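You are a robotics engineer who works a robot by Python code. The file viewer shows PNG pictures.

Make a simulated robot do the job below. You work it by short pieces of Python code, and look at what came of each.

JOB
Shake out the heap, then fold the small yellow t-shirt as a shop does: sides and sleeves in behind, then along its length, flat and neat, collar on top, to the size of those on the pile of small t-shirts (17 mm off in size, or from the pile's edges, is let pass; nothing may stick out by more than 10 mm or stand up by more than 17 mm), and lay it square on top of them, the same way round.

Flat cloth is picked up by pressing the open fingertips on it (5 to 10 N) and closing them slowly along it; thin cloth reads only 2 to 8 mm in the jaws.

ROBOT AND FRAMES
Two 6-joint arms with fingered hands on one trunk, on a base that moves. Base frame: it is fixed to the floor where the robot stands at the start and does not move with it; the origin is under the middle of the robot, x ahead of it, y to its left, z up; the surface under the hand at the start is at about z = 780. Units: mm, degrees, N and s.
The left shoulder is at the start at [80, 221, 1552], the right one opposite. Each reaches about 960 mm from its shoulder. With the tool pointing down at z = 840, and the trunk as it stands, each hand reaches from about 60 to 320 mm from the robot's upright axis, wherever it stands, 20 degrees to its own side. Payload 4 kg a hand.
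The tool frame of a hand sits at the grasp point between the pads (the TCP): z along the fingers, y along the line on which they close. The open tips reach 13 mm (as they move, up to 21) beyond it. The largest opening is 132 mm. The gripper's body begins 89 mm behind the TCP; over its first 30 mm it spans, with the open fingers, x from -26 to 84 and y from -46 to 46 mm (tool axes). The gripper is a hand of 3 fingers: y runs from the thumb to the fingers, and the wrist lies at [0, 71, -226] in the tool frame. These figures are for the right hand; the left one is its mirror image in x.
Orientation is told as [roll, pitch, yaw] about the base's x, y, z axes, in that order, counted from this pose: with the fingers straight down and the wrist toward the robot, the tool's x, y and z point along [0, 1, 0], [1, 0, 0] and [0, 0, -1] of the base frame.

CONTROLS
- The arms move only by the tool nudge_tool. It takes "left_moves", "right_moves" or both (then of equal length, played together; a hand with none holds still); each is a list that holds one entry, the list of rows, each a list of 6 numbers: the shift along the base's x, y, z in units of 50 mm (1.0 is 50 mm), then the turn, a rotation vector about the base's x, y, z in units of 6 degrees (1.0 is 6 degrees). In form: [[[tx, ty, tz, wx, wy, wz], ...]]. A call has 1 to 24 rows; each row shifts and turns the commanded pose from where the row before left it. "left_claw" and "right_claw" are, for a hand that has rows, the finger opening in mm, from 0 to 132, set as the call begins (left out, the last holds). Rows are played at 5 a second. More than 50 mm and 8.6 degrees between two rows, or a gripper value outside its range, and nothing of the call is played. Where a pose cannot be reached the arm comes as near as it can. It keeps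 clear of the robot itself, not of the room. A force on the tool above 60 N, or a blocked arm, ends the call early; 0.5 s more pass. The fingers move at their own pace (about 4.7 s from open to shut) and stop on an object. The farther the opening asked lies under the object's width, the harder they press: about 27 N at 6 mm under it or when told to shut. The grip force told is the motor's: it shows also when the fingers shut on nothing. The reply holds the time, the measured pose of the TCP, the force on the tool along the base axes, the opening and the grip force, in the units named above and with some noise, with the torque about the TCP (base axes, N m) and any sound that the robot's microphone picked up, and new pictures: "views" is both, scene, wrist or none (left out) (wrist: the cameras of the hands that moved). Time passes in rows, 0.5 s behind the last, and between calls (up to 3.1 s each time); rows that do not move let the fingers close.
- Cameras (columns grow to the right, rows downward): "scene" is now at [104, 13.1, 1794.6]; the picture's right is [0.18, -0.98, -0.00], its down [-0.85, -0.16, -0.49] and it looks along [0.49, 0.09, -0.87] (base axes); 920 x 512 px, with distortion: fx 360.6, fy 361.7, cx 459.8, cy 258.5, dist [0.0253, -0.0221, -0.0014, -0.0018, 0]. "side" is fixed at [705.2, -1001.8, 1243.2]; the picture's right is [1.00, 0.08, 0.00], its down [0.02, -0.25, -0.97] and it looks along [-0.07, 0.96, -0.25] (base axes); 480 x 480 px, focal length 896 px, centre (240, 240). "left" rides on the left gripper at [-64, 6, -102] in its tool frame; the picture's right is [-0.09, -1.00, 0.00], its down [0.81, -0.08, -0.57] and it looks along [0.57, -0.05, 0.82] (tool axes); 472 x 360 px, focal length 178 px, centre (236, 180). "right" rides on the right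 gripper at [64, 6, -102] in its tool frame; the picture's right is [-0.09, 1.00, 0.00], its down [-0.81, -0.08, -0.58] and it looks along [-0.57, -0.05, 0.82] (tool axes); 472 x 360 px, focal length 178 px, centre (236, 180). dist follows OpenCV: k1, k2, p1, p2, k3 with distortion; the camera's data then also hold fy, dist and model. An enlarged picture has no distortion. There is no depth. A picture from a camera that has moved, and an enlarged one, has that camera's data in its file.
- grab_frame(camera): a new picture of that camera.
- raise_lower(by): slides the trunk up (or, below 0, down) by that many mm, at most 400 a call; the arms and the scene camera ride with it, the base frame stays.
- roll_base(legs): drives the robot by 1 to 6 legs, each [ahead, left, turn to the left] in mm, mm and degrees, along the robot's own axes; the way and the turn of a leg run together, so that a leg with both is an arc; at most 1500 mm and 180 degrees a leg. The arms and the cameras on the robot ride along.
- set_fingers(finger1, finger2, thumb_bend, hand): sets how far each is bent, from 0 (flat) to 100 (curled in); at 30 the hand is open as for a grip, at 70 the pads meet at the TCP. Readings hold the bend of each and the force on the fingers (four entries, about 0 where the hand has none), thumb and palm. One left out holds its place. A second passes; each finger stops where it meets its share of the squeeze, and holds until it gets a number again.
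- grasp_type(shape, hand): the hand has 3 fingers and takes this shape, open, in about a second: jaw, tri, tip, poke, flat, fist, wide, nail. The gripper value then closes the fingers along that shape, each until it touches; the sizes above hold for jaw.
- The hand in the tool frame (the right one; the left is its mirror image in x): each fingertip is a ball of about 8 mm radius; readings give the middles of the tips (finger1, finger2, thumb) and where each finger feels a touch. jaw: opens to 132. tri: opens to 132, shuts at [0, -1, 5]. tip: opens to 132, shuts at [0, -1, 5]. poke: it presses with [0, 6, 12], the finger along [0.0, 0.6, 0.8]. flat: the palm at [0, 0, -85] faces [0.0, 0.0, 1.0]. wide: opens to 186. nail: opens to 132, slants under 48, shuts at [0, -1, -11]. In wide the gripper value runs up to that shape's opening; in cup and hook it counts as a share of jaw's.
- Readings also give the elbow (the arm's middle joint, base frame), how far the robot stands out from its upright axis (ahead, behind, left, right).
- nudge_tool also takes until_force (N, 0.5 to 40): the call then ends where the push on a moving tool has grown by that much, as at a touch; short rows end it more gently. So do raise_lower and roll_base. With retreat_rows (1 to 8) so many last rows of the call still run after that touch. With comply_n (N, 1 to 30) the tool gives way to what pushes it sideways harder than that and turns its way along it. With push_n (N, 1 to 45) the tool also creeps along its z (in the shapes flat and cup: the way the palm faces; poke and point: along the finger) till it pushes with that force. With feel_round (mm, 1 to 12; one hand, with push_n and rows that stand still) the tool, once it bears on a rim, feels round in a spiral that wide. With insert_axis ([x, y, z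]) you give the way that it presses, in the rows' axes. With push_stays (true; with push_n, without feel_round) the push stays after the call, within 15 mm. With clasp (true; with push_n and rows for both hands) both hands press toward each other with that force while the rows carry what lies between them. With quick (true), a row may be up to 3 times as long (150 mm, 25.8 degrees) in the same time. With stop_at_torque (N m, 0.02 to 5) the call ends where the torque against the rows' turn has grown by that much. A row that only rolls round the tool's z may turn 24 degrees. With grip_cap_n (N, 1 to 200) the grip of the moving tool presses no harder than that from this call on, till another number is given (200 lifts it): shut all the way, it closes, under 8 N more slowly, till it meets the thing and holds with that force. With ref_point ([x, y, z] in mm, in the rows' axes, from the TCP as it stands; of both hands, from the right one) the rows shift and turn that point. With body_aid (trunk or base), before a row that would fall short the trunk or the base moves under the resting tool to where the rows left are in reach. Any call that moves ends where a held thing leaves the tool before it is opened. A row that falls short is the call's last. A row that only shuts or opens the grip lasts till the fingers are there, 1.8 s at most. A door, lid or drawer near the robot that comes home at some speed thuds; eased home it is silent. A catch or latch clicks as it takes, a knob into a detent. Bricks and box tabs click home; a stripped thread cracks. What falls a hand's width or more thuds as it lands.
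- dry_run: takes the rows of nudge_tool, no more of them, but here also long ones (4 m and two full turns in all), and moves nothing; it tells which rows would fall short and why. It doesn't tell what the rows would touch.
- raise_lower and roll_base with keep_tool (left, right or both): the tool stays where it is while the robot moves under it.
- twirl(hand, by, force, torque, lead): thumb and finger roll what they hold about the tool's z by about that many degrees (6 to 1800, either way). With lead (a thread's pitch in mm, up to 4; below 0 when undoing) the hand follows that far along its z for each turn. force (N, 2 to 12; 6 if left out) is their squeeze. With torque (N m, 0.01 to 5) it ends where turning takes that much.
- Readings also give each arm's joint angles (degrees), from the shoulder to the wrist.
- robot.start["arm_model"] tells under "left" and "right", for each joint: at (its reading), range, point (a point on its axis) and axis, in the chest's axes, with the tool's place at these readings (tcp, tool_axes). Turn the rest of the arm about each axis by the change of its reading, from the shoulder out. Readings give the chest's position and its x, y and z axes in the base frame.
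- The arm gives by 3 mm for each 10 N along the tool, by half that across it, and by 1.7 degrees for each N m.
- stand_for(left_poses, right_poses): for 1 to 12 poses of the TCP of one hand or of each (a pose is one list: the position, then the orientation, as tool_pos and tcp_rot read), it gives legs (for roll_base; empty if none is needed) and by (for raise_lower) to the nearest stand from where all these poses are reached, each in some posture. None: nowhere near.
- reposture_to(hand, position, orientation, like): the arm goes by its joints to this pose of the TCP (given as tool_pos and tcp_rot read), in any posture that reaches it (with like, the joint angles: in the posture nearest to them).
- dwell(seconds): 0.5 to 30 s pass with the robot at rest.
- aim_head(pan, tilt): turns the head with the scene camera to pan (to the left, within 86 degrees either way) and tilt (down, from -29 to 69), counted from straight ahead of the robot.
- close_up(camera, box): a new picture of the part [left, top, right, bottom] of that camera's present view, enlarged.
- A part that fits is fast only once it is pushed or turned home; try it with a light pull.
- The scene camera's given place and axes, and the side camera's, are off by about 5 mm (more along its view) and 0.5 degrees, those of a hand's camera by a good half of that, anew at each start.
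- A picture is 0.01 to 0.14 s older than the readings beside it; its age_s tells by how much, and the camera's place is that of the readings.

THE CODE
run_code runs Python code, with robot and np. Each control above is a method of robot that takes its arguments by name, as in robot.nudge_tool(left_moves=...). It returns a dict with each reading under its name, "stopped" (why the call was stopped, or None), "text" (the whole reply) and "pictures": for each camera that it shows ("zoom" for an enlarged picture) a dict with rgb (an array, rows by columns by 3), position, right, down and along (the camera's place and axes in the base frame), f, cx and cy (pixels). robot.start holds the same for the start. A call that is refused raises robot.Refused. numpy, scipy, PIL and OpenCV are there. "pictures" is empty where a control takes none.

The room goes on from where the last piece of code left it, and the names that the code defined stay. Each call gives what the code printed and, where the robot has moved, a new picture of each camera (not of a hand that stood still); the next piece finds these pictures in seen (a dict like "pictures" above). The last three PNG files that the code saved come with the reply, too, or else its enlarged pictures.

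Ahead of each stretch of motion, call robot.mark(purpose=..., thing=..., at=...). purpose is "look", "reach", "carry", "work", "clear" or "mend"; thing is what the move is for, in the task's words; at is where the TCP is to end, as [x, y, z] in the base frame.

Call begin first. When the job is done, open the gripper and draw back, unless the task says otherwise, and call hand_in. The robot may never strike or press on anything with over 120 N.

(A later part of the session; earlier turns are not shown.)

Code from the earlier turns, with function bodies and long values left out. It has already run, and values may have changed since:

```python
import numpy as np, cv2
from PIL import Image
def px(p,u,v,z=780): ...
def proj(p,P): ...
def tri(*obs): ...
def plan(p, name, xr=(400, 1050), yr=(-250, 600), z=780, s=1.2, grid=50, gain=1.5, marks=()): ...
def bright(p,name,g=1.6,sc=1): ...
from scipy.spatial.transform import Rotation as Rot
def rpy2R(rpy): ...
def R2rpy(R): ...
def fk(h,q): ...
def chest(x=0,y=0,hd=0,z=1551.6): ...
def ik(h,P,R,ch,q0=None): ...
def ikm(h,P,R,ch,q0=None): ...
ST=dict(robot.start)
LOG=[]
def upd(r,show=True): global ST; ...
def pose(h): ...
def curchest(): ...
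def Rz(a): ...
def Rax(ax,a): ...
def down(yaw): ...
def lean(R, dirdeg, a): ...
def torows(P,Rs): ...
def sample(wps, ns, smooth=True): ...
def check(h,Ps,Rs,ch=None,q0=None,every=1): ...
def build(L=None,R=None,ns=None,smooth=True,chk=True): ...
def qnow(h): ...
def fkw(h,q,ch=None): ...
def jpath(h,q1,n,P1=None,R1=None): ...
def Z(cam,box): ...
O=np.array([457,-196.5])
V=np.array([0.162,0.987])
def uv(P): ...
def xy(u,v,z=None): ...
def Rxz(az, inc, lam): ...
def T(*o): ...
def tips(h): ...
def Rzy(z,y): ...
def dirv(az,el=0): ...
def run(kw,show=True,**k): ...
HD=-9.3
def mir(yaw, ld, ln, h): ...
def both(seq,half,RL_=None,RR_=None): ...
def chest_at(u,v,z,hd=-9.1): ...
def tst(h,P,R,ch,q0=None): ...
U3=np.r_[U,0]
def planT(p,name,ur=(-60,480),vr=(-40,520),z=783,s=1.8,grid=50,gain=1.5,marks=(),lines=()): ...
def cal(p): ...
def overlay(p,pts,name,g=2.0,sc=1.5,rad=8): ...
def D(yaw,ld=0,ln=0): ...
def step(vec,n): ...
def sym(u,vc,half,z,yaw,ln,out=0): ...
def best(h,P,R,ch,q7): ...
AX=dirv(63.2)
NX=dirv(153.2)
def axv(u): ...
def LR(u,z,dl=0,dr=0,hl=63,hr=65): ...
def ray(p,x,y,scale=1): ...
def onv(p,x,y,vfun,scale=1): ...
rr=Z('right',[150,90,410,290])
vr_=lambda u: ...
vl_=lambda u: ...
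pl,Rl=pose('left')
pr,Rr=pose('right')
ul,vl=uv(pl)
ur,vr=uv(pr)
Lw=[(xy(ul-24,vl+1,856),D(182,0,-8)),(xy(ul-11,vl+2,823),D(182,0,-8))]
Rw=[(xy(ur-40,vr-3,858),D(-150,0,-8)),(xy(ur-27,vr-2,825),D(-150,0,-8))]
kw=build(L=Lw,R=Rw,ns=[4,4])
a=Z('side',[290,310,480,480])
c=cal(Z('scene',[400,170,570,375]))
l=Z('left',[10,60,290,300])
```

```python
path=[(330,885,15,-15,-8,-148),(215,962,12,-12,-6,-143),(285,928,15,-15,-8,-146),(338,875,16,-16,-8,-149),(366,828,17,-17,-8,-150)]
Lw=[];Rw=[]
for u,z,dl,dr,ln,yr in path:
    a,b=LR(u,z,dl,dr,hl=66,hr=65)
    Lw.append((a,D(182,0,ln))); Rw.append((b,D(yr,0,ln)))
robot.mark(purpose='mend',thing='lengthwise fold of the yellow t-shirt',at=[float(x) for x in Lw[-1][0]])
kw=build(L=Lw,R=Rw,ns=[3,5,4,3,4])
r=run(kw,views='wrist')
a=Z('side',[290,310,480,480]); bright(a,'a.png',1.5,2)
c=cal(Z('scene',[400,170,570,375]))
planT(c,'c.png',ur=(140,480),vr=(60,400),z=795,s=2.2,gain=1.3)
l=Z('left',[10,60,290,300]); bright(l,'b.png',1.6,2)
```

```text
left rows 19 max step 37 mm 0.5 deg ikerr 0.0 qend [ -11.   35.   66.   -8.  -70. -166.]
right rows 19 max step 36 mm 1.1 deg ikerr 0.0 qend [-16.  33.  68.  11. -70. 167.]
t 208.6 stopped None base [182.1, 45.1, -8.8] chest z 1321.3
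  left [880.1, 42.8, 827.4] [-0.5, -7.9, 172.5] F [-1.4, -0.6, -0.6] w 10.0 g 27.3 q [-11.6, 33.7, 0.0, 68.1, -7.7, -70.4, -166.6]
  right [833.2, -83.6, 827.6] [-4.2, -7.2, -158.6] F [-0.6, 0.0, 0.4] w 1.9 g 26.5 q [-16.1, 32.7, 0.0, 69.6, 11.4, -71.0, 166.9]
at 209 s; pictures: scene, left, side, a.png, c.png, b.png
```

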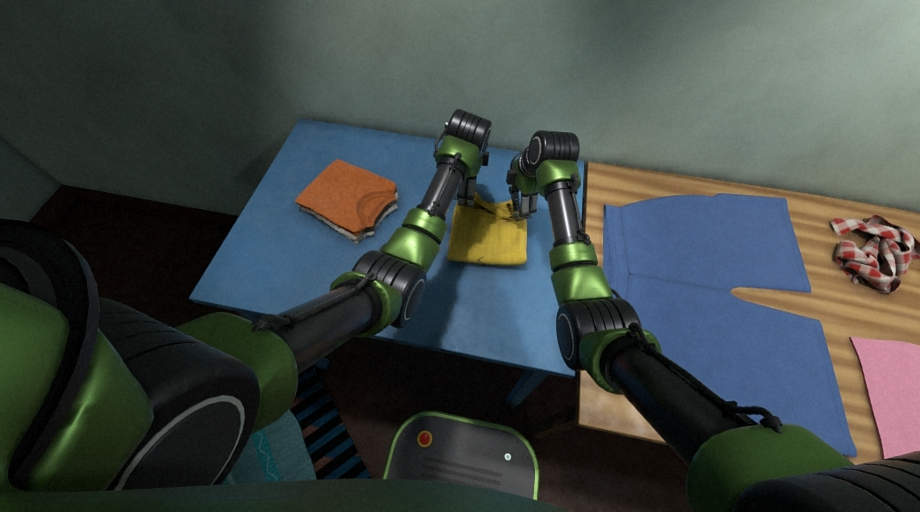

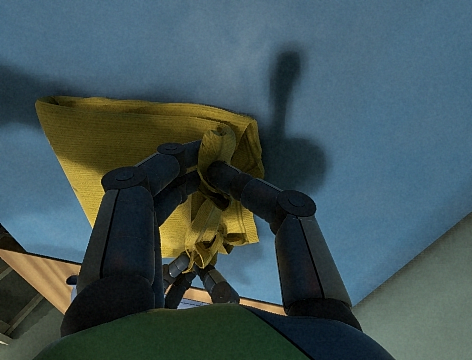

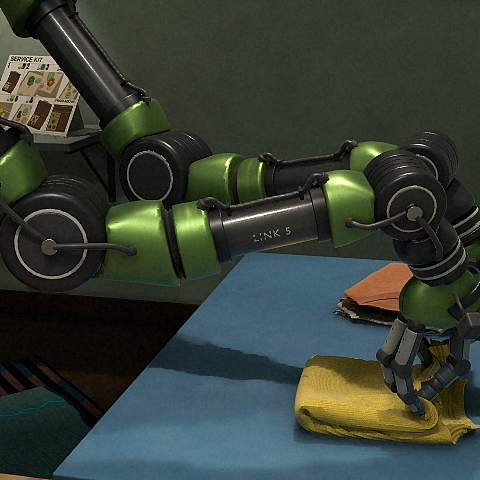

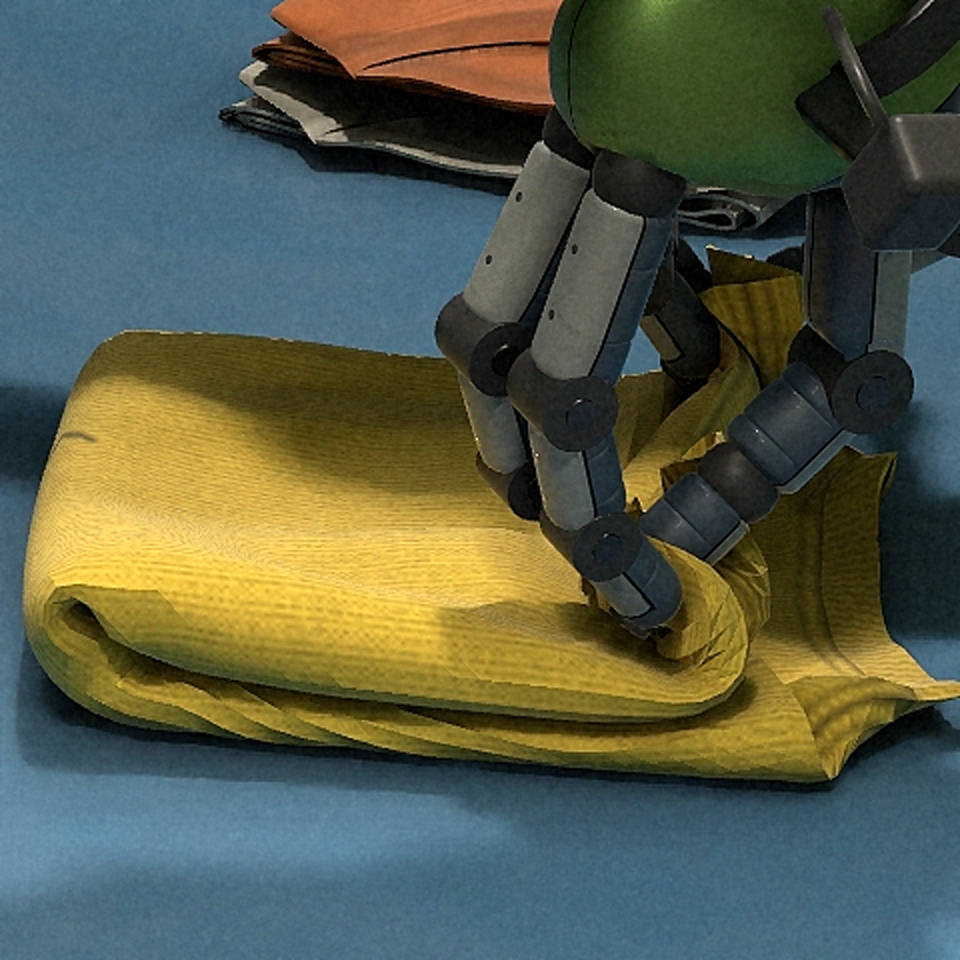

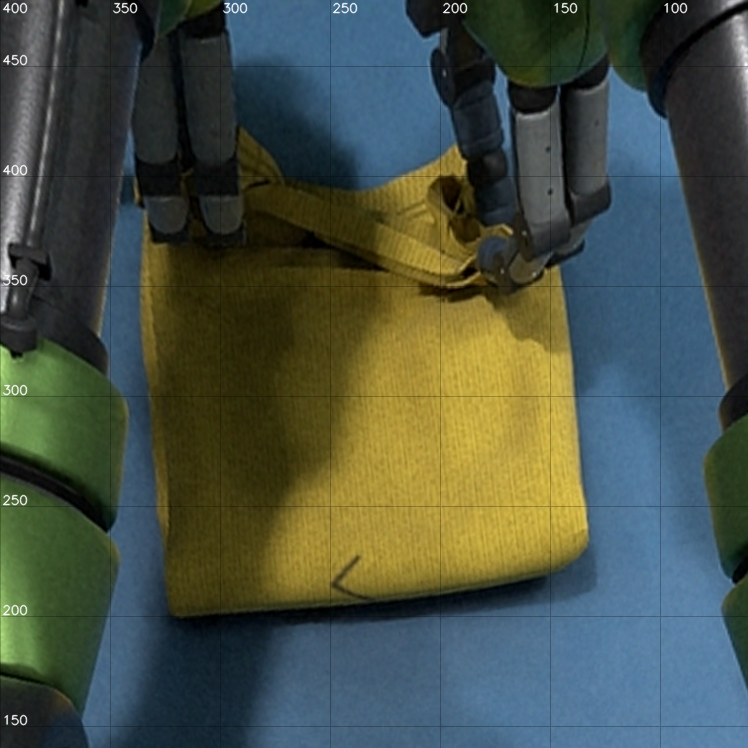

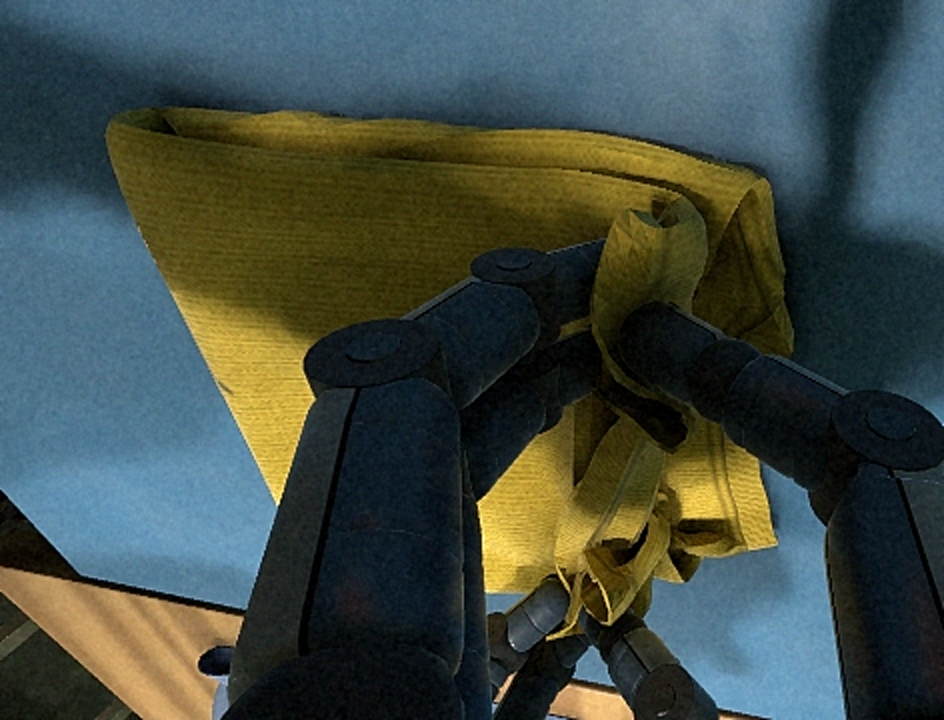

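```python
robot.mark(purpose='clear',thing='hem of the yellow t-shirt',at=[float(x) for x in pose('left')[0]])
pl,Rl=pose('left'); pr,Rr=pose('right')
kw=build(L=[(pl+2*U3,D(182,0,-2))],R=[(pr+8*U3,D(-150,0,-2))],ns=[5])
r=run(kw,left_claw=28,right_claw=26,views='wrist')
print(ST['left_fingertips'], ST['right_fingertips'])
a=Z('side',[290,310,480,480]); bright(a,'a.png',1.5,2)
rr=Z('right',[110,70,370,270]); bright(rr,'c.png',2.0,2)
l=Z('left',[90,80,350,280]); bright(l,'b.png',1.8,2)
```

```text
left rows 5 max step 0 mm 1.2 deg ikerr 0.0 qend [ -12.   31.   72.   -9.  -66. -166.]
right rows 5 max step 2 mm 1.3 deg ikerr 0.0 qend [-16.  30.  72.  10. -66. 166.]
t 210.1 stopped None base [182.1, 45.1, -8.8] chest z 1321.3
  left [881.7, 42.3, 827.8] [0.2, -2.2, 172.9] F [-1.4, 0.2, -0.8] w 27.9 g 0.1 q [-11.9, 29.8, 0.0, 73.7, -9.0, -66.5, -165.4]
  right [841.1, -84.9, 827.3] [-1.3, -1.7, -159.7] F [-0.1, 0.0, 0.1] w 26.9 g 0.1 q [-16.5, 29.7, 0.0, 73.7, 9.5, -66.1, 166.9]
[[-12.3, 22.3, 5.0], [11.4, 22.1, 4.6], [-0.3, -23.4, 3.8]] [[11.5, 21.2, 5.1], [-12.2, 20.7, 5.0], [-0.3, -21.4, 4.0]]
at 210 s; pictures: scene, right, left, side, a.png, c.png, b.png
```

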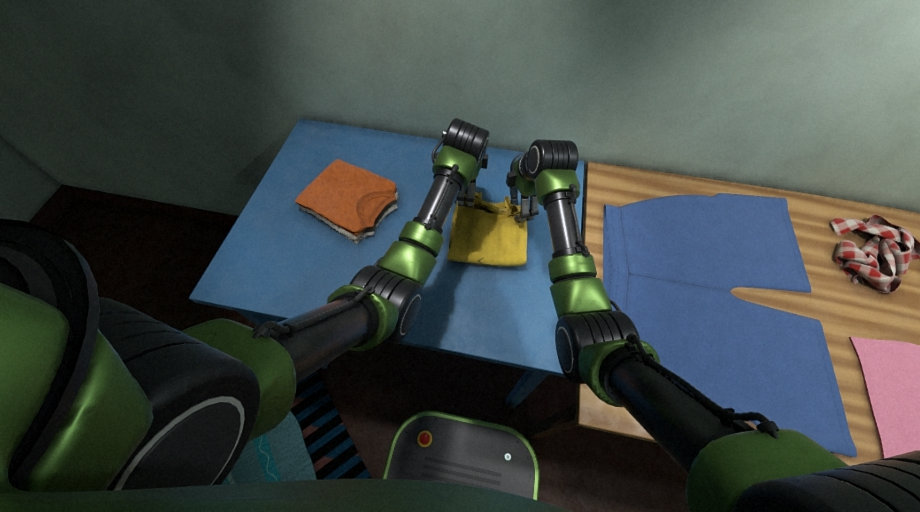

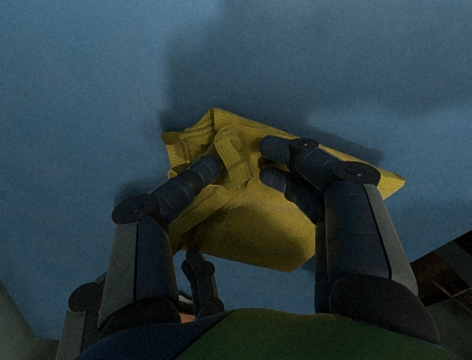

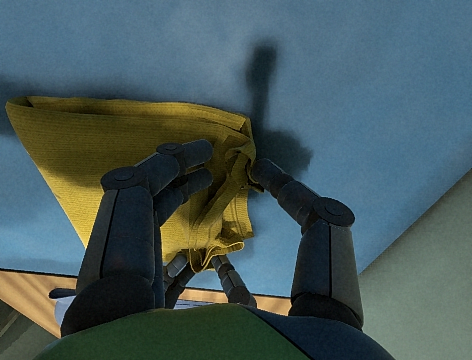

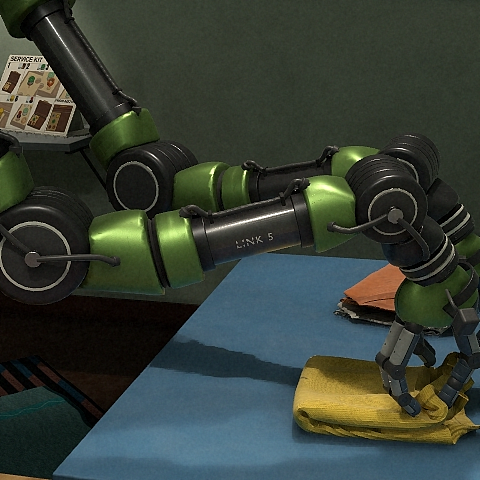

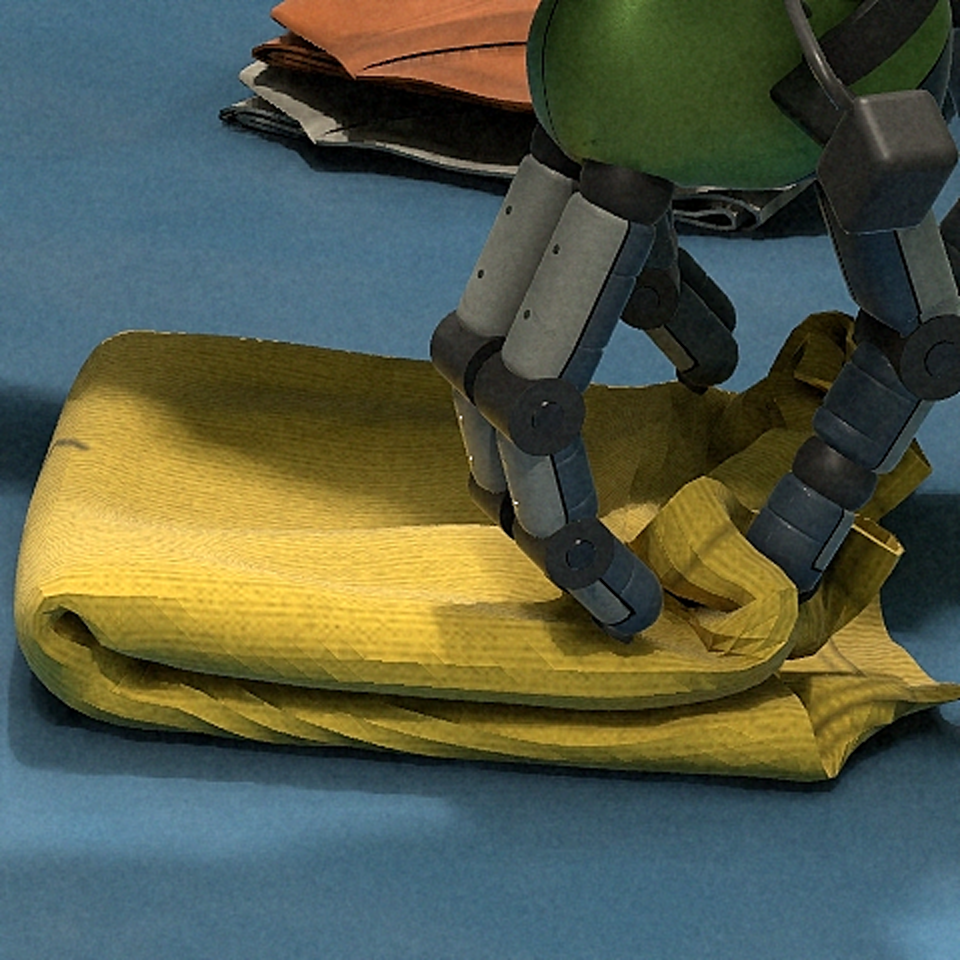

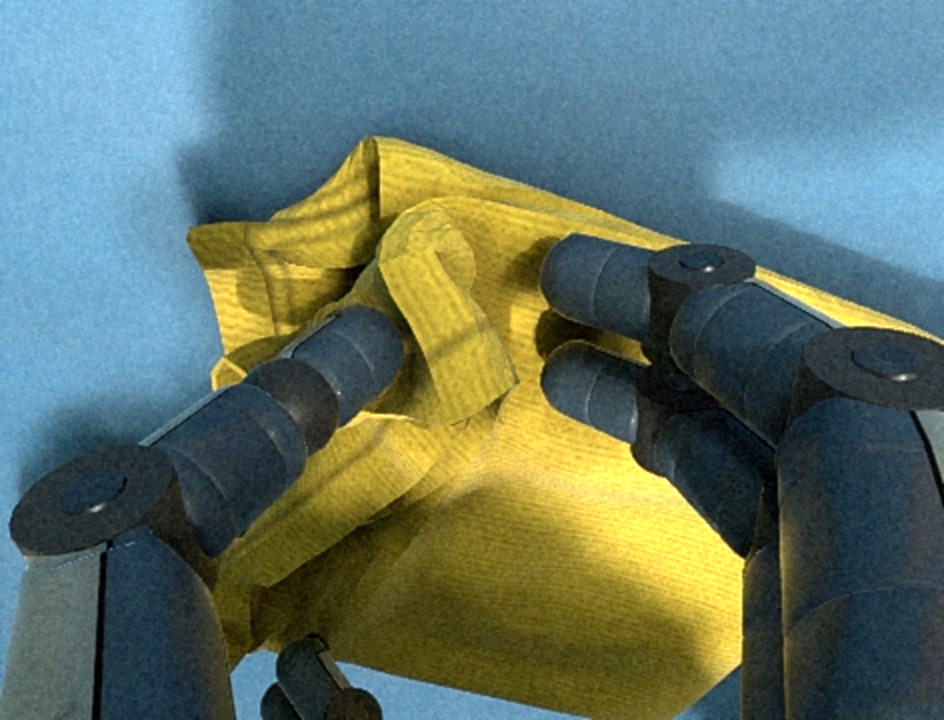

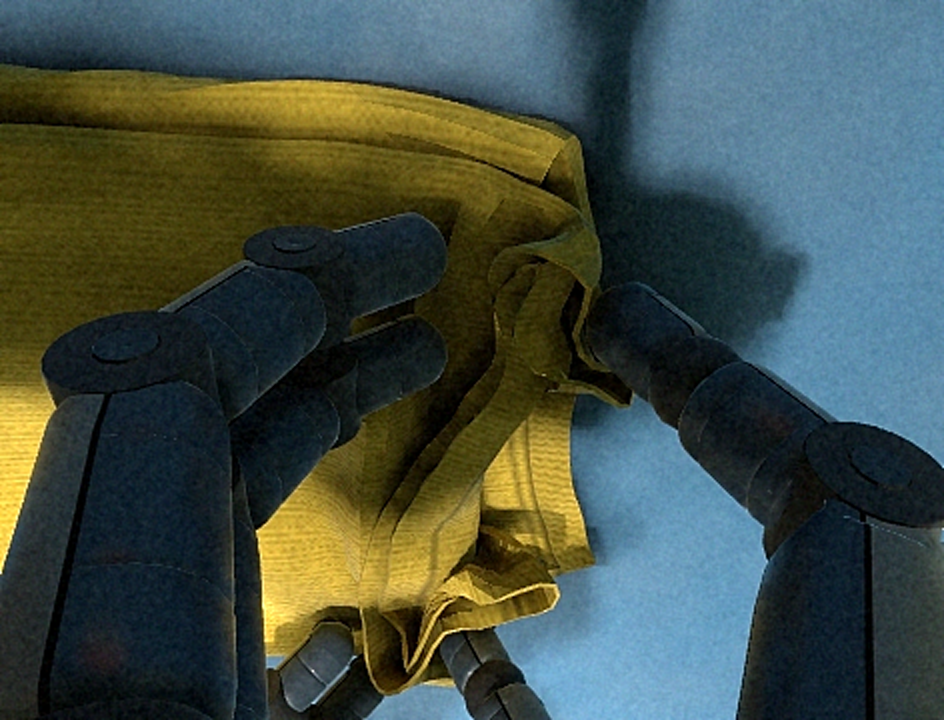

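```python
pl,Rl=pose('left'); pr,Rr=pose('right')
ul,vl=uv(pl); ur,vr=uv(pr); print(ul,vl,ur,vr)
Lw=[(xy(ul+22,vl+2,824),D(182,0,10)),(xy(ul+52,vl+5,819),D(182,0,13))]
Rw=[(xy(ur+24,vr+2,825),D(-156,15,11)),(xy(ur+68,vr+1,819),D(-160,15,14))]
robot.mark(purpose='work',thing='smooth the hem of the yellow t-shirt',at=[float(x) for x in Lw[-1][0]])
kw=build(L=Lw,R=Rw,ns=[4,5])
r=run(kw,views='wrist')
print([np.round(np.r_[uv(t),t[2]],1) for t in tips('right')],[np.round(np.r_[uv(t),t[2]],1) for t in tips('left')])
a=Z('side',[290,310,480,480]); bright(a,'a.png',1.5,2)
rr=Z('right',[110,70,370,270]); bright(rr,'c.png',2.0,2)
l=Z('left',[90,80,350,280]); bright(l,'b.png',1.8,2)
```

```text
380.49330000000003 304.497 361.02750000000003 172.3734
left rows 9 max step 6 mm 3.0 deg ikerr 0.0 qend [ -11.   29.   69.  -14.  -47. -162.]
right rows 9 max step 10 mm 3.5 deg ikerr 5.8 qend [-16.  31.  66.   6. -43. 172.]
NOT RUN: right hand would fall short: row 9 (row 9: joint 6 at its end (1 is at the shoulder); short by 9.0 mm and 2.0 degrees; the last pose is in reach with the trunk moved by 50.0 mm; with body_aid the robot looks for a place from which the rows are in reach)
left fingertips at the last pose, as now bent (base frame): [[915.0, 53.0, 809.0], [912.0, 29.0, 810.0], [958.0, 35.0, 821.0]]
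right fingertips at the last pose, as now bent (base frame): [[892.0, -110.0, 809.0], [887.0, -87.0, 809.0], [930.0, -91.0, 820.0]]
Traceback (most recent call last):
  File "code93", line 7, in <module>
    r=run(kw,views='wrist')
  File "code22", line 8, in run
    print('NOT RUN:',t); raise RuntimeError('unreachable')
                         ^^^^^^^^^^^^^^^^^^^^^^^^^^^^^^^^^
RuntimeError: unreachable
at 210 s; pictures: scene, side
```

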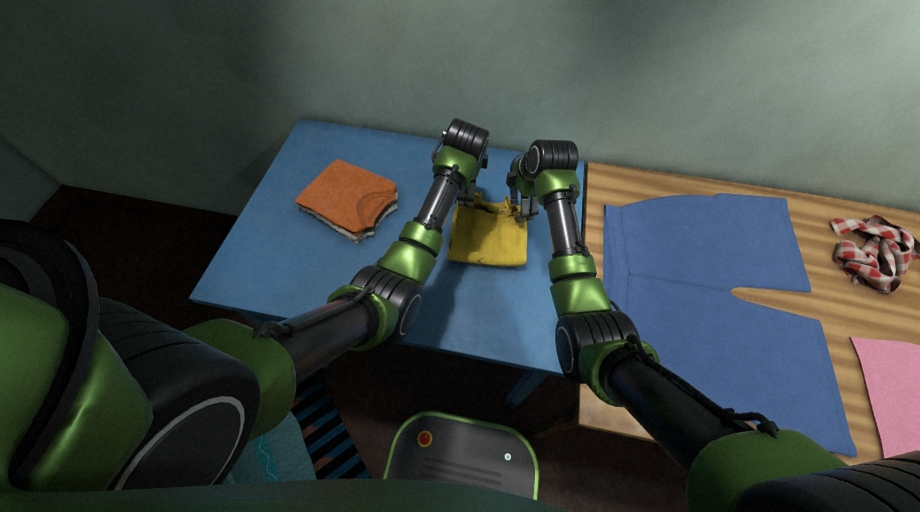

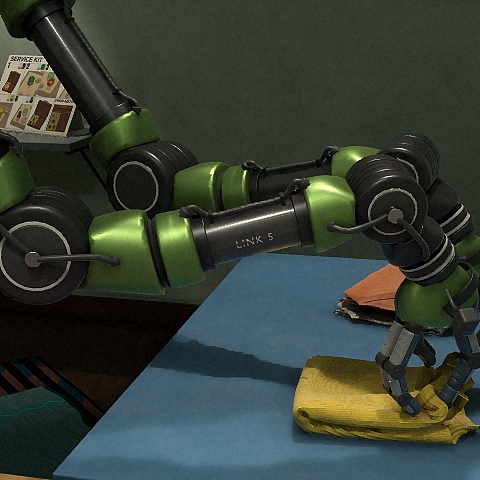

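```python
Rw=[(xy(ur+24,vr+3,825),D(-151,20,11)),(xy(ur+66,vr+5,819),D(-153,20,14))]
kw=build(L=Lw,R=Rw,ns=[4,5])
r=run(kw,views='wrist')
print([np.round(np.r_[uv(t),t[2]],1) for t in tips('right')],[np.round(np.r_[uv(t),t[2]],1) for t in tips('left')])
a=Z('side',[290,310,480,480]); bright(a,'a.png',1.5,2)
rr=Z('right',[110,70,370,270]); bright(rr,'c.png',2.0,2)
l=Z('left',[90,80,350,280]); bright(l,'b.png',1.8,2)
```

```text
left rows 9 max step 6 mm 3.0 deg ikerr 0.0 qend [ -11.   29.   69.  -14.  -47. -162.]
right rows 9 max step 10 mm 3.2 deg ikerr 0.0 qend [-15.  31.  66.  11. -44. 164.]
t 212.5 stopped None base [182.1, 45.1, -8.8] chest z 1321.3
  left [934.4, 38.6, 818.9] [0.3, 13.0, 172.9] F [-0.1, -0.2, -0.7] w 27.9 g 0.1 q [-11.7, 28.4, 0.0, 70.5, -14.4, -47.3, -161.8]
  right [907.2, -91.1, 818.7] [2.1, 13.9, -161.8] F [-0.2, 0.1, -0.2] w 26.9 g 0.0 q [-15.5, 29.9, 0.0, 67.7, 11.2, -44.4, 163.7]
[array([415.4, 157.6, 809.1]), array([405.1, 178.9, 808.4]), array([446.5, 187.1, 819.9])] [array([412.1, 320.9, 808.9]), array([413. , 297.2, 809.5]), array([456.7, 310.6, 820.5])]
at 213 s; pictures: scene, right, left, side, a.png, c.png, b.png
```

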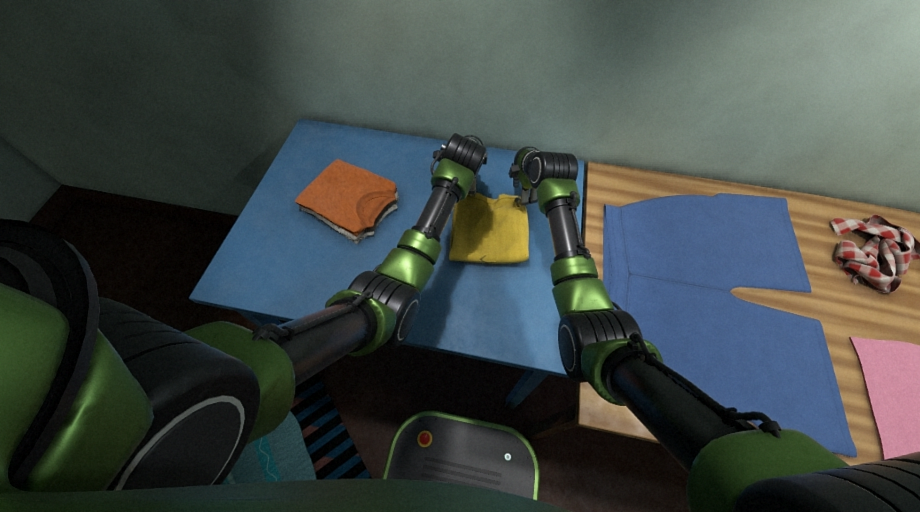

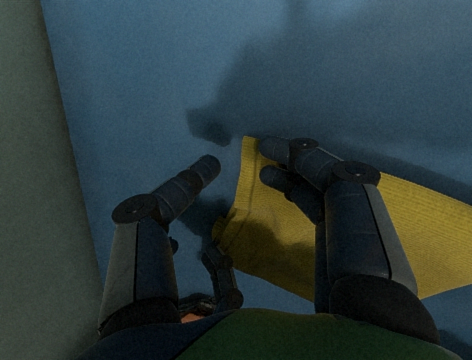

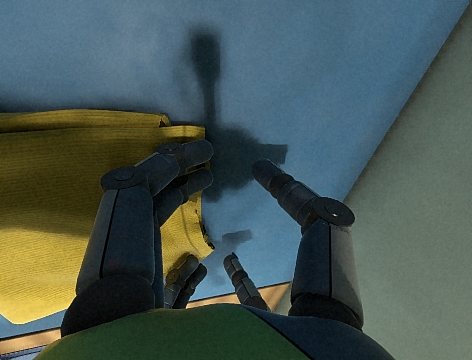

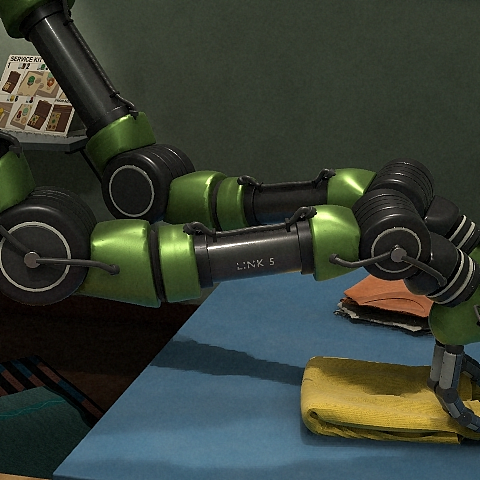

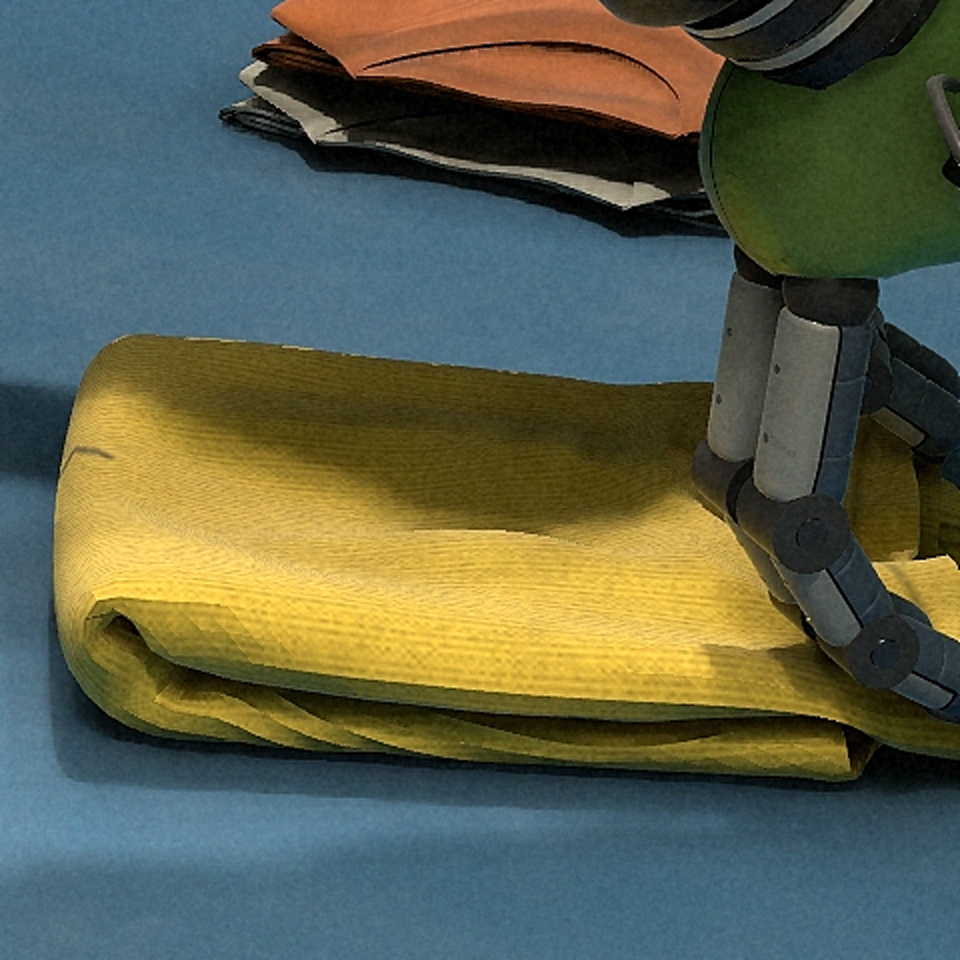

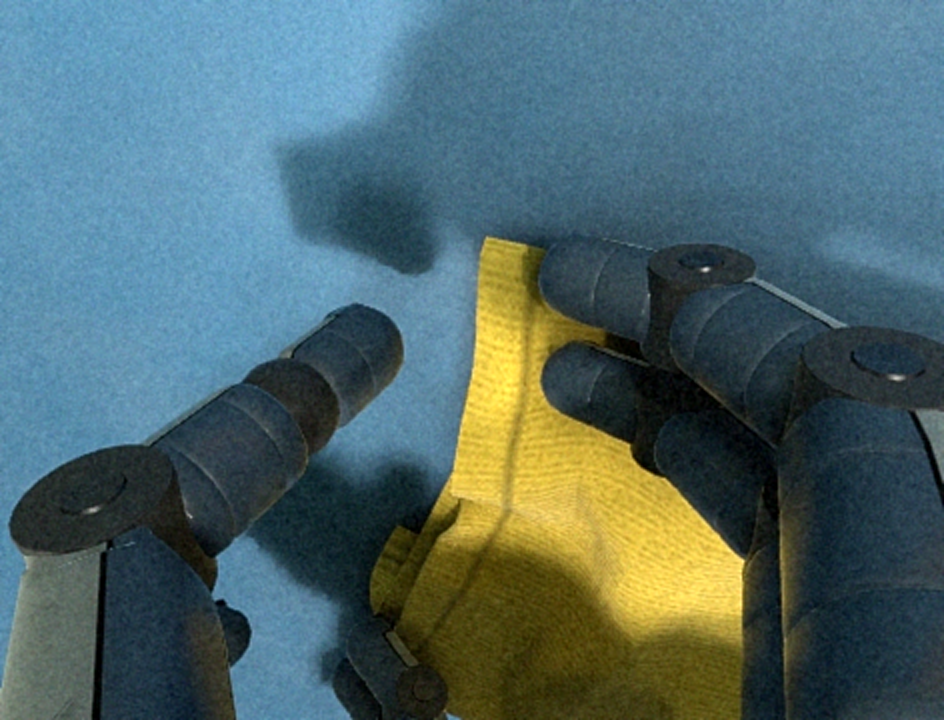

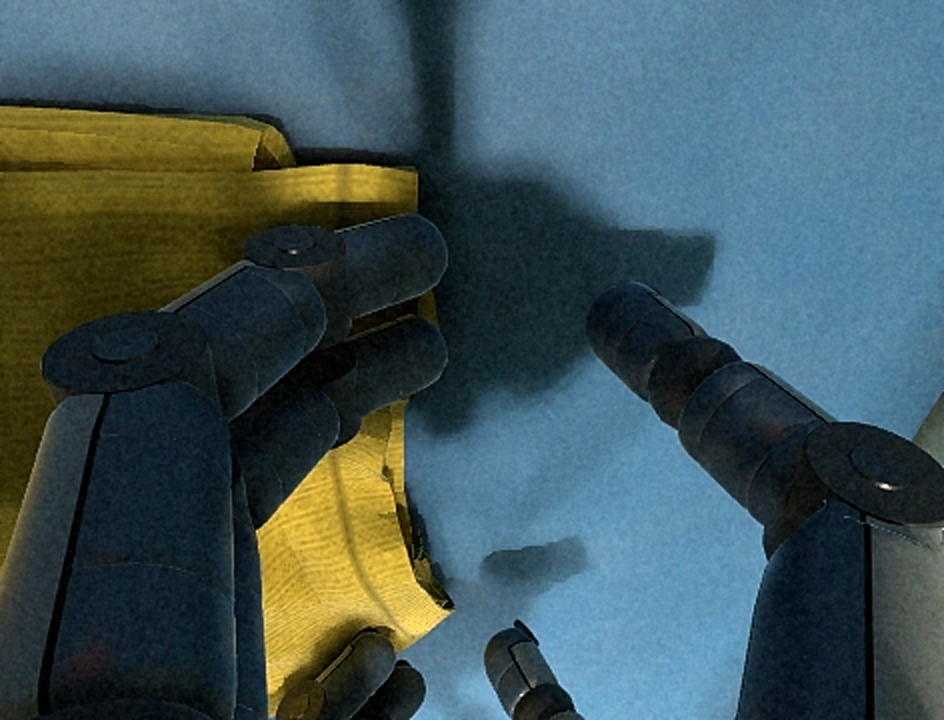

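```python
def onz(p,x,y,z,scale=2):
    o,d=ray(p,x,y,scale); return np.round(np.r_[uv(o+d*(z-o[2])/d[2]),z],1)
for n,(x,y) in dict(hemL=(417,168),shL=(268,124),shLtop=(253,170),hemR=(452,608),edgeTop=(10,172),edgeBot=(10,105)).items():
    print(n,[onz(l,x,y,z) for z in (785,792,800)])
for n,(x,y) in dict(hemR=(485,238),mid=(452,495),neckL=(375,590)).items():
    print(n,[onz(rr,x,y,z) for z in (785,792,800)])
for n,(x,y) in dict(shoulder=(855,778),outer=(55,620),top=(130,595)).items():
    print(n,onv(a,x,y,vr_,2))
c=cal(Z('scene',[400,170,570,375]))
planT(c,'c.png',ur=(140,480),vr=(60,400),z=795,s=2.2,gain=1.3)
```

```text
hemL [array([414.7, 327.1, 785. ]), array([414. , 329.5, 792. ]), array([413.2, 332.3, 800. ])]
shL [array([386.6, 334. , 785. ]), array([387.4, 336.1, 792. ]), array([388.4, 338.5, 800. ])]
shLtop [array([383., 325., 785.]), array([384. , 327.5, 792. ]), array([385.2, 330.5, 800. ])]
hemR [array([431.6, 170.1, 785. ]), array([430.1, 180.9, 792. ]), array([428.2, 193.2, 800. ])]
edgeTop [array([341.9, 322.5, 785. ]), array([345.1, 325.2, 792. ]), array([348.7, 328.2, 800. ])]
edgeBot [array([345.2, 334.4, 785. ]), array([348.2, 336.5, 792. ]), array([351.7, 338.8, 800. ])]
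hemR [array([433.8, 167.1, 785. ]), array([433.5, 164.1, 792. ]), array([433.1, 160.6, 800. ])]
mid [array([411.5, 243. , 785. ]), array([412.3, 236.1, 792. ]), array([413.3, 228.1, 800. ])]
neckL [array([418.1, 300.7, 785. ]), array([418.6, 290.7, 792. ]), array([419.2, 279.3, 800. ])]
shoulder [396.  147.4 791.1]
outer [226.  136.9 813. ]
top [242.1 137.9 820.2]
at 213 s; pictures: c.png
```

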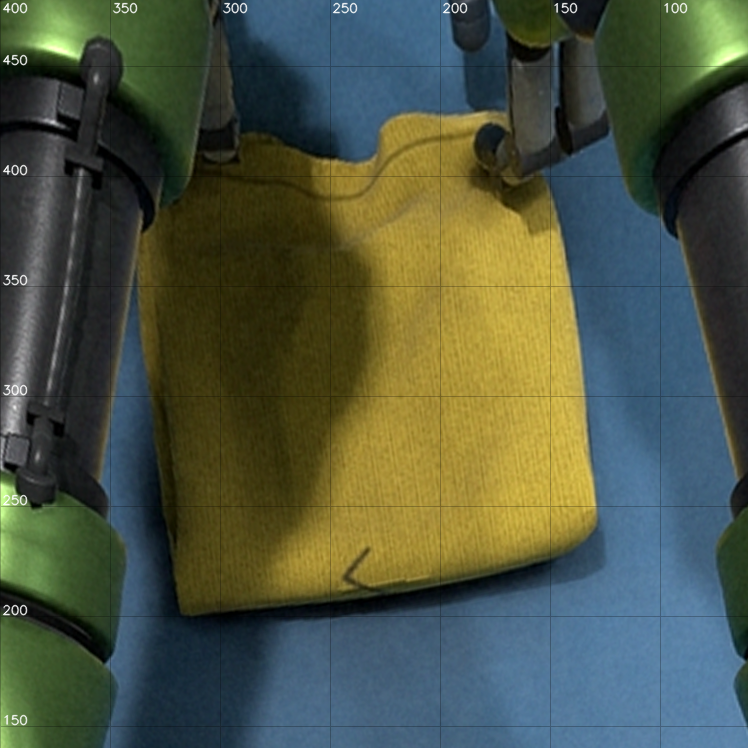

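```python
PA=HD+7.5
C0=xy(213,226,0)[:2]
eA=np.array([np.cos(np.radians(PA)),np.sin(np.radians(PA))]); eB=np.array([-eA[1],eA[0]])
def pk(s,t,z): return np.r_[C0+s*eA+t*eB,z]
print(AX,NX)
aX=np.array([np.cos(np.radians(63.2)),np.sin(np.radians(63.2))]); nX=np.array([-aX[1],aX[0]])
FM=np.array([926.5,446.5]); N0=FM-215*aX
def pl_(s,t,z): return np.r_[N0+s*aX+t*nX,z]
def mkch(x,y,hd,z): 
    return np.array([x+1.6,y-1.3,z]),Rot.from_euler('z',hd,degrees=True).as_matrix()
ch=curchest()
print('pick')
for ln in (0,12,20):
    print(ln,'L',tst('left',pk(5,60,800),lean(down(PA+180),PA,ln),ch),[ (d,tst('right',pk(5,-60,800),lean(down(PA+180+d),PA,ln),ch)) for d in (0,10,20,25)])
print('hang')
print('L',tst('left',pk(120,60,1050),lean(down(PA+180),PA,5),ch),[ (d,tst('right',pk(120,-60,1050),lean(down(PA+180+d),PA,5),ch)) for d in (10,20,25)])
for base in [(270,90,35),(290,110,35),(290,110,45),(300,90,45),(310,120,50),(300,60,55)]:
  for cz in (1321,):
    ch=mkch(*base,cz); print(base,cz)
    for s,z,ln in [(-30,1040,0),(185,848,-10),(240,840,13)]:
        print('  ',s,'L',best('left',pl_(s,60,z),lean(down(243.2),63.2,ln),ch,-160),'R',best('right',pl_(s,-60,z),lean(down(243.2+15),63.2,ln),ch,140))
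```

```text
[0.5 0.9 0. ] [-0.9  0.5  0. ]
pick
0 L ([-20, 4, 105, -18, -73, -153], 0.0) [(0, ([-17, 6, 100, 9, -65, 172], 70.4)), (10, ([-19, 7, 100, 7, -67, 172], 38.8)), (20, ([-21, 8, 100, 6, -68, 172], 7.1)), (25, ([-21, 8, 100, 8, -69, 169], 0.0))]
12 L ([-24, -2, 109, -27, -62, -146], 0.0) [(0, ([-17, -1, 105, 11, -50, 172], 65.2)), (10, ([-20, 0, 105, 6, -53, 172], 35.9)), (20, ([-23, 1, 105, 3, -55, 172], 6.2)), (25, ([-23, 1, 105, 5, -55, 168], 0.0))]
20 L ([-26, -6, 110, -36, -54, -139], 0.0) [(0, ([-17, -5, 107, 11, -39, 172], 61.3)), (10, ([-20, -4, 107, 6, -43, 172], 34.5)), (20, ([-23, -3, 107, 1, -45, 172], 6.9)), (25, ([-24, -3, 107, 2, -45, 168], 0.0))]
hang
L ([-15, 34, 107, -16, -97, -166], 0.0) [(10, ([-20, 37, 100, 0, -92, 172], 35.7)), (20, ([-19, 37, 99, 5, -92, 172], 5.0)), (25, ([-18, 38, 99, 8, -92, 169], 0.0))]
(270, 90, 35) 1321
   -30 L ([-48, 39, 95, -43, -115, -130], 0.3) R ([10, 28, 117, 34, -114, 150], 0.0)
   185 L ([-25, 48, 45, -24, -76, -124], 0.0) R ([-4, 50, 42, 22, -70, 138], 0.0)
   240 L ([-28, 44, 47, -47, -64, -113], 0.0) R ([-2, 42, 50, 38, -53, 125], 0.0)
(290, 110, 35) 1321
   -30 L ([-51, 36, 99, -45, -115, -130], 10.7) R ([12, 24, 123, 36, -115, 150], 5.7)
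   185 L ([-27, 43, 55, -24, -81, -125], 0.0) R ([-3, 43, 55, 21, -76, 140], 0.0)
   240 L ([-30, 38, 57, -47, -68, -115], 0.0) R ([-2, 36, 61, 36, -57, 129], 0.0)
(290, 110, 45) 1321
   -30 L ([-58, 41, 90, -43, -113, -128], 0.0) R ([26, 19, 130, 39, -115, 150], 17.4)
   185 L ([-36, 54, 35, -25, -72, -121], 0.0) R ([8, 35, 69, 21, -82, 141], 0.0)
   240 L ([-39, 49, 38, -49, -62, -108], 0.0) R ([10, 29, 73, 35, -62, 130], 0.0)
(300, 90, 45) 1321
   -30 L ([-56, 40, 94, -42, -114, -130], 0.0) R ([23, 19, 130, 37, -115, 152], 14.2)
   185 L ([-34, 51, 39, -24, -73, -124], 0.0) R ([6, 36, 67, 21, -81, 143], 0.0)
   240 L ([-37, 46, 42, -48, -62, -112], 0.0) R ([7, 30, 71, 34, -60, 132], 0.0)
(310, 120, 50) 1321
   -30 L ([-63, 41, 91, -43, -114, -128], 0.0) R ([35, 13, 137, 42, -115, 149], 27.3)
   185 L ([-41, 53, 36, -25, -72, -121], 0.0) R ([14, 28, 80, 21, -86, 142], 0.0)
   240 L ([-44, 48, 39, -49, -62, -109], 0.0) R ([15, 22, 83, 35, -65, 132], 0.0)
(300, 60, 55) 1321
   -30 L ([-60, 43, 87, -39, -109, -131], 0.0) R ([33, 17, 134, 38, -115, 152], 17.9)
   185 L ([-41, 65, 12, -27, -56, -120], 15.3) R ([16, 33, 72, 20, -83, 144], 0.0)
   240 L ([-43, 62, 12, -55, -47, -100], 11.3) R ([17, 27, 76, 33, -61, 134], 0.0)
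at 213 s; pictures: none, as the robot has not moved
```

```python
s=cal(Z('scene',[150,270,650,512]))
bright(s,'a.png',3.0,1)
plan(s,'b.png',(-150,900),(-450,800),0,0.75,100) 
im=np.array(Image.open('b.png')).astype(float); Image.fromarray(np.clip(im*2.2,0,255).astype(np.uint8)).save('b.png')
```

```text
at 213 s; pictures: a.png, b.png
```

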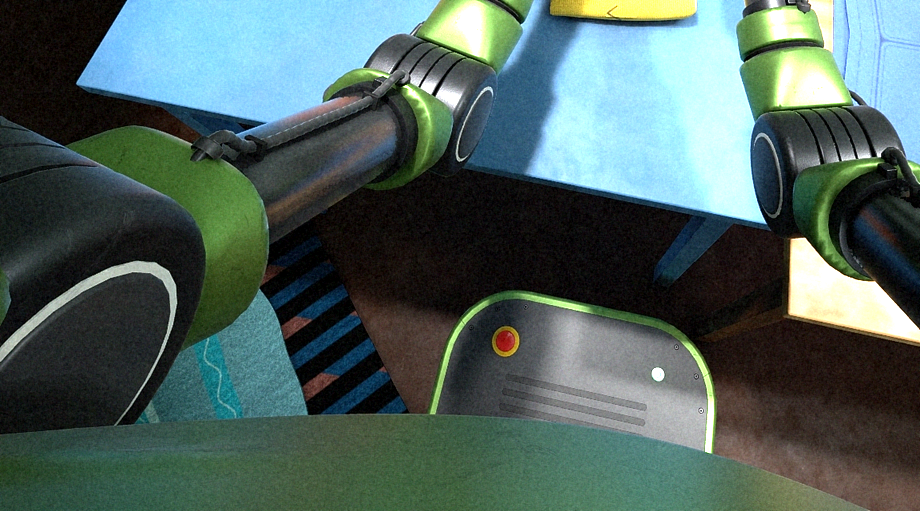

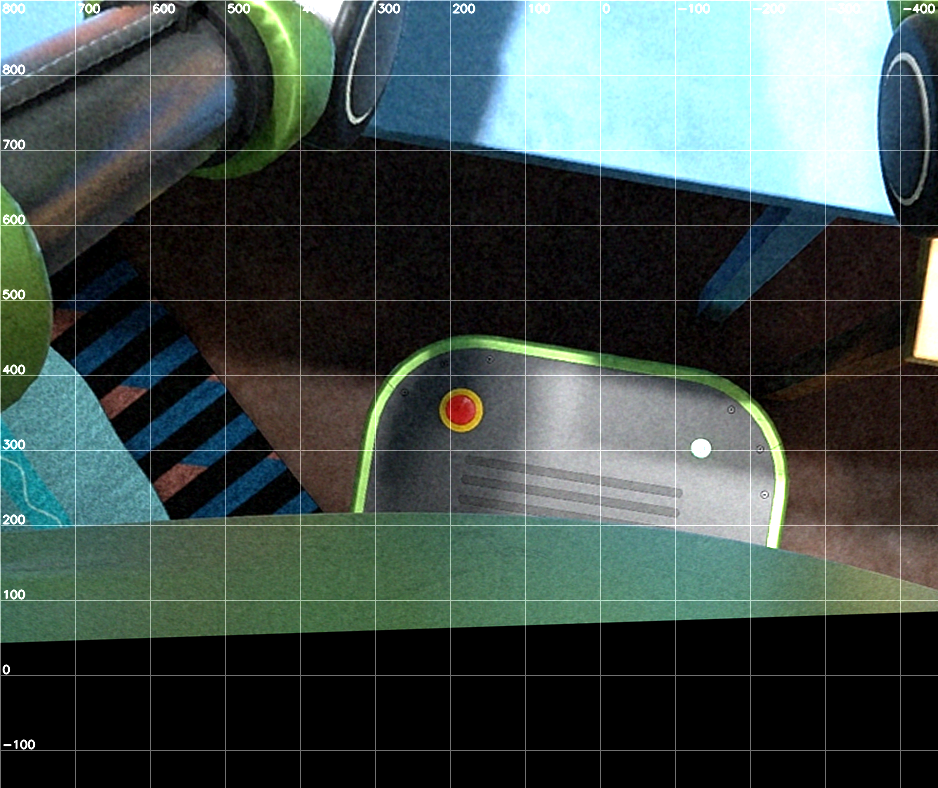

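```python
def evalbase(base,cz,dR=24,show=False):
    ch=mkch(*base,cz); out=[];qL=[-20,4,105,-18,-73,-153];qR=[-21,8,100,8,-69,169]
    seq=[(pk(5,60,800),pk(5,-60,800),PA,12,dR),(pk(90,60,960),pk(90,-60,960),PA+3,12,dR),(pk(140,70,1040),pk(150,-50,1040),PA+12,12,dR-8),
         (pl_(-30,60,1035),pl_(-30,-60,1035),63.2,12,0),(pl_(185,60,848),pl_(185,-60,848),63.2,-10,0),(pl_(245,60,840),pl_(245,-60,840),63.2,13,0)]
    worst=0
    for a,b,d,ln,dl in seq:
        qL,e1,_=ik('left',a,lean(down(d+180),d,ln),ch,qL); qR,e2,_=ik('right',b,lean(down(d+180+dl),d,ln),ch,qR)
        worst=max(worst,e1,e2)
        if show: print('   ',np.round(qL).astype(int),round(e1,1),np.round(qR).astype(int),round(e2,1))
    return round(worst,1)
for base in [(280,100,15),(300,110,15),(280,100,22),(300,110,22),(290,100,30),(300,125,20),(270,110,25)]:
    print(base,[evalbase(base,cz) for cz in (1280,1321,1360)])
evalbase((295,110,20),1321,show=True)
```

```text
(280, 100, 15) [15.6, 20.8, 30.6]
(300, 110, 15) [22.3, 12.4, 16.3]
(280, 100, 22) [8.0, 2.2, 11.9]
(300, 110, 22) [16.1, 4.9, 0.0]
(290, 100, 30) [23.5, 7.5, 0.0]
(300, 125, 20) [19.8, 9.9, 0.0]
(270, 110, 25) [3.1, 0.0, 4.8]
    [ -63    6   99  -35  -66 -135] 0.0 [ 27 -36 134  25 -53 142] 0.0
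    [ -57   24  102  -29  -82 -149] 0.0 [ 27  -9 145  21 -89 155] 0.0
    [ -55   37   95  -34  -90 -148] 0.0 [  25   11  141   23 -103  163] 0.0
    [ -45   27  112  -61 -115 -133] 5.8 [ -4  22 121  30 -97 158] 0.0
    [ -12   30   77  -24  -89 -128] 0.0 [-21  57  27  13 -57 153] 0.0
    [ -15   27   76  -45  -74 -121] 0.0 [-20  49  37  30 -40 141] 0.0
at 213 s; pictures: none, as the robot has not moved
```

```python
def evalbase(base,cz,dR=0,show=False):
    ch=mkch(*base,cz); out=[];qL=[-20,4,105,-18,-73,-153];qR=[-21,8,100,8,-69,160]
    seq=[(pk(0,60,860),pk(0,-60,860),PA,12,dR),(pk(15,60,800),pk(15,-60,800),PA,12,dR),(pk(70,60,920),pk(70,-60,920),PA,12,dR),(pk(160,65,1035),pk(170,-55,1035),PA+8,14,dR),
         (pl_(-30,60,1025),pl_(-30,-60,1025),63.2,18,0),(pl_(185,60,848),pl_(185,-60,848),63.2,-10,0),(pl_(245,60,840),pl_(245,-60,840),63.2,13,0)]
    worst=0
    for a,b,d,ln,dl in seq:
        qL,e1,_=ik('left',a,lean(down(d+180),d,ln),ch,qL); qR,e2,_=ik('right',b,lean(down(d+180+dl),d,ln),ch,qR)
        worst=max(worst,e1,e2)
        if show: print('   ',np.round(qL).astype(int),round(e1,1),np.round(qR).astype(int),round(e2,1))
    return round(worst,1)
for base in [(270,110,25),(280,115,23),(280,120,27),(260,120,27),(270,130,25)]:
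    print(base,[evalbase(base,cz,d) for cz in (1321,1345) for d in (0,10)])
evalbase((275,118,25),1321,0,show=True)
evalbase((275,118,25),1321,10,show=True)
print([ (l.get('robot x, y, heading'),l.get('clock')) for i,l in enumerate(LOG) if i==0 or l.get('robot x, y, heading') and LOG[i-1].get('robot x, y, heading') and np.linalg.norm(np.array(l['robot x, y, heading'])-LOG[i-1]['robot x, y, heading'])>3])
```

```text
(270, 110, 25) [18.9, 0.0, 17.2, 0.8]
(280, 115, 23) [18.9, 0.0, 17.2, 0.0]
(280, 120, 27) [9.7, 0.0, 8.1, 0.0]
(260, 120, 27) [11.5, 0.0, 9.9, 0.0]
(270, 130, 25) [9.1, 0.0, 7.4, 0.0]
    [ -66   13  101  -31  -72 -142] 0.0 [ 33 -36 144   7 -56 172] 5.7
    [ -65   12   91  -33  -63 -138] 0.0 [ 32 -34 133   7 -47 172] 4.7
    [ -61   24   95  -27  -74 -149] 0.0 [ 33 -19 144   8 -74 172] 14.5
    [ -57   42   83  -31  -80 -149] 0.0 [ 31  10 139  10 -96 172] 7.5
    [ -51   30  102  -64 -110 -128] 0.0 [  6  17 124  36 -92 154] 0.0
    [ -18   37   65  -25  -85 -125] 0.0 [-14  53  36  13 -62 152] 0.0
    [ -21   34   65  -46  -71 -117] 0.0 [-13  46  43  30 -43 141] 0.0
    [ -66   13  101  -31  -72 -142] 0.0 [ 34 -35 144  14 -59 160] 0.0
    [ -65   12   91  -33  -63 -138] 0.0 [ 34 -34 133  16 -49 158] 0.0
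    [ -61   24   95  -27  -74 -149] 0.0 [ 32 -18 144  11 -76 166] 0.0
    [ -57   42   83  -31  -80 -149] 0.0 [ 32  11 138  17 -97 166] 0.0
    [ -51   30  102  -64 -110 -128] 0.0 [  6  17 124  36 -92 154] 0.0
    [ -18   37   65  -25  -85 -125] 0.0 [-14  53  36  13 -62 152] 0.0
    [ -21   34   65  -46  -71 -117] 0.0 [-13  46  43  30 -43 141] 0.0
[([1.1, -1.9, 0.0], 4.8), ([180.1, 46.7, -9.1], 7.2), ([5.1, 72.2, -8.8], 80.3), ([182.2, 45.2, -8.8], 91.8)]
at 213 s; pictures: none, as the robot has not moved
```

```python
import linecache
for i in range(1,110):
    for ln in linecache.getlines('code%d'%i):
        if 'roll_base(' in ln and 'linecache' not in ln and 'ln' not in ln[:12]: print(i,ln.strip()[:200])
print(ST['clock'],pose('left')[0],pose('right')[0])
```

```text
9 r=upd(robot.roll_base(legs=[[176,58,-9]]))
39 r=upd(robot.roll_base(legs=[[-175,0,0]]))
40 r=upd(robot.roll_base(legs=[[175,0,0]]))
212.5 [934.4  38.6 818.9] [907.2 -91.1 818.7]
at 213 s; pictures: none, as the robot has not moved
```

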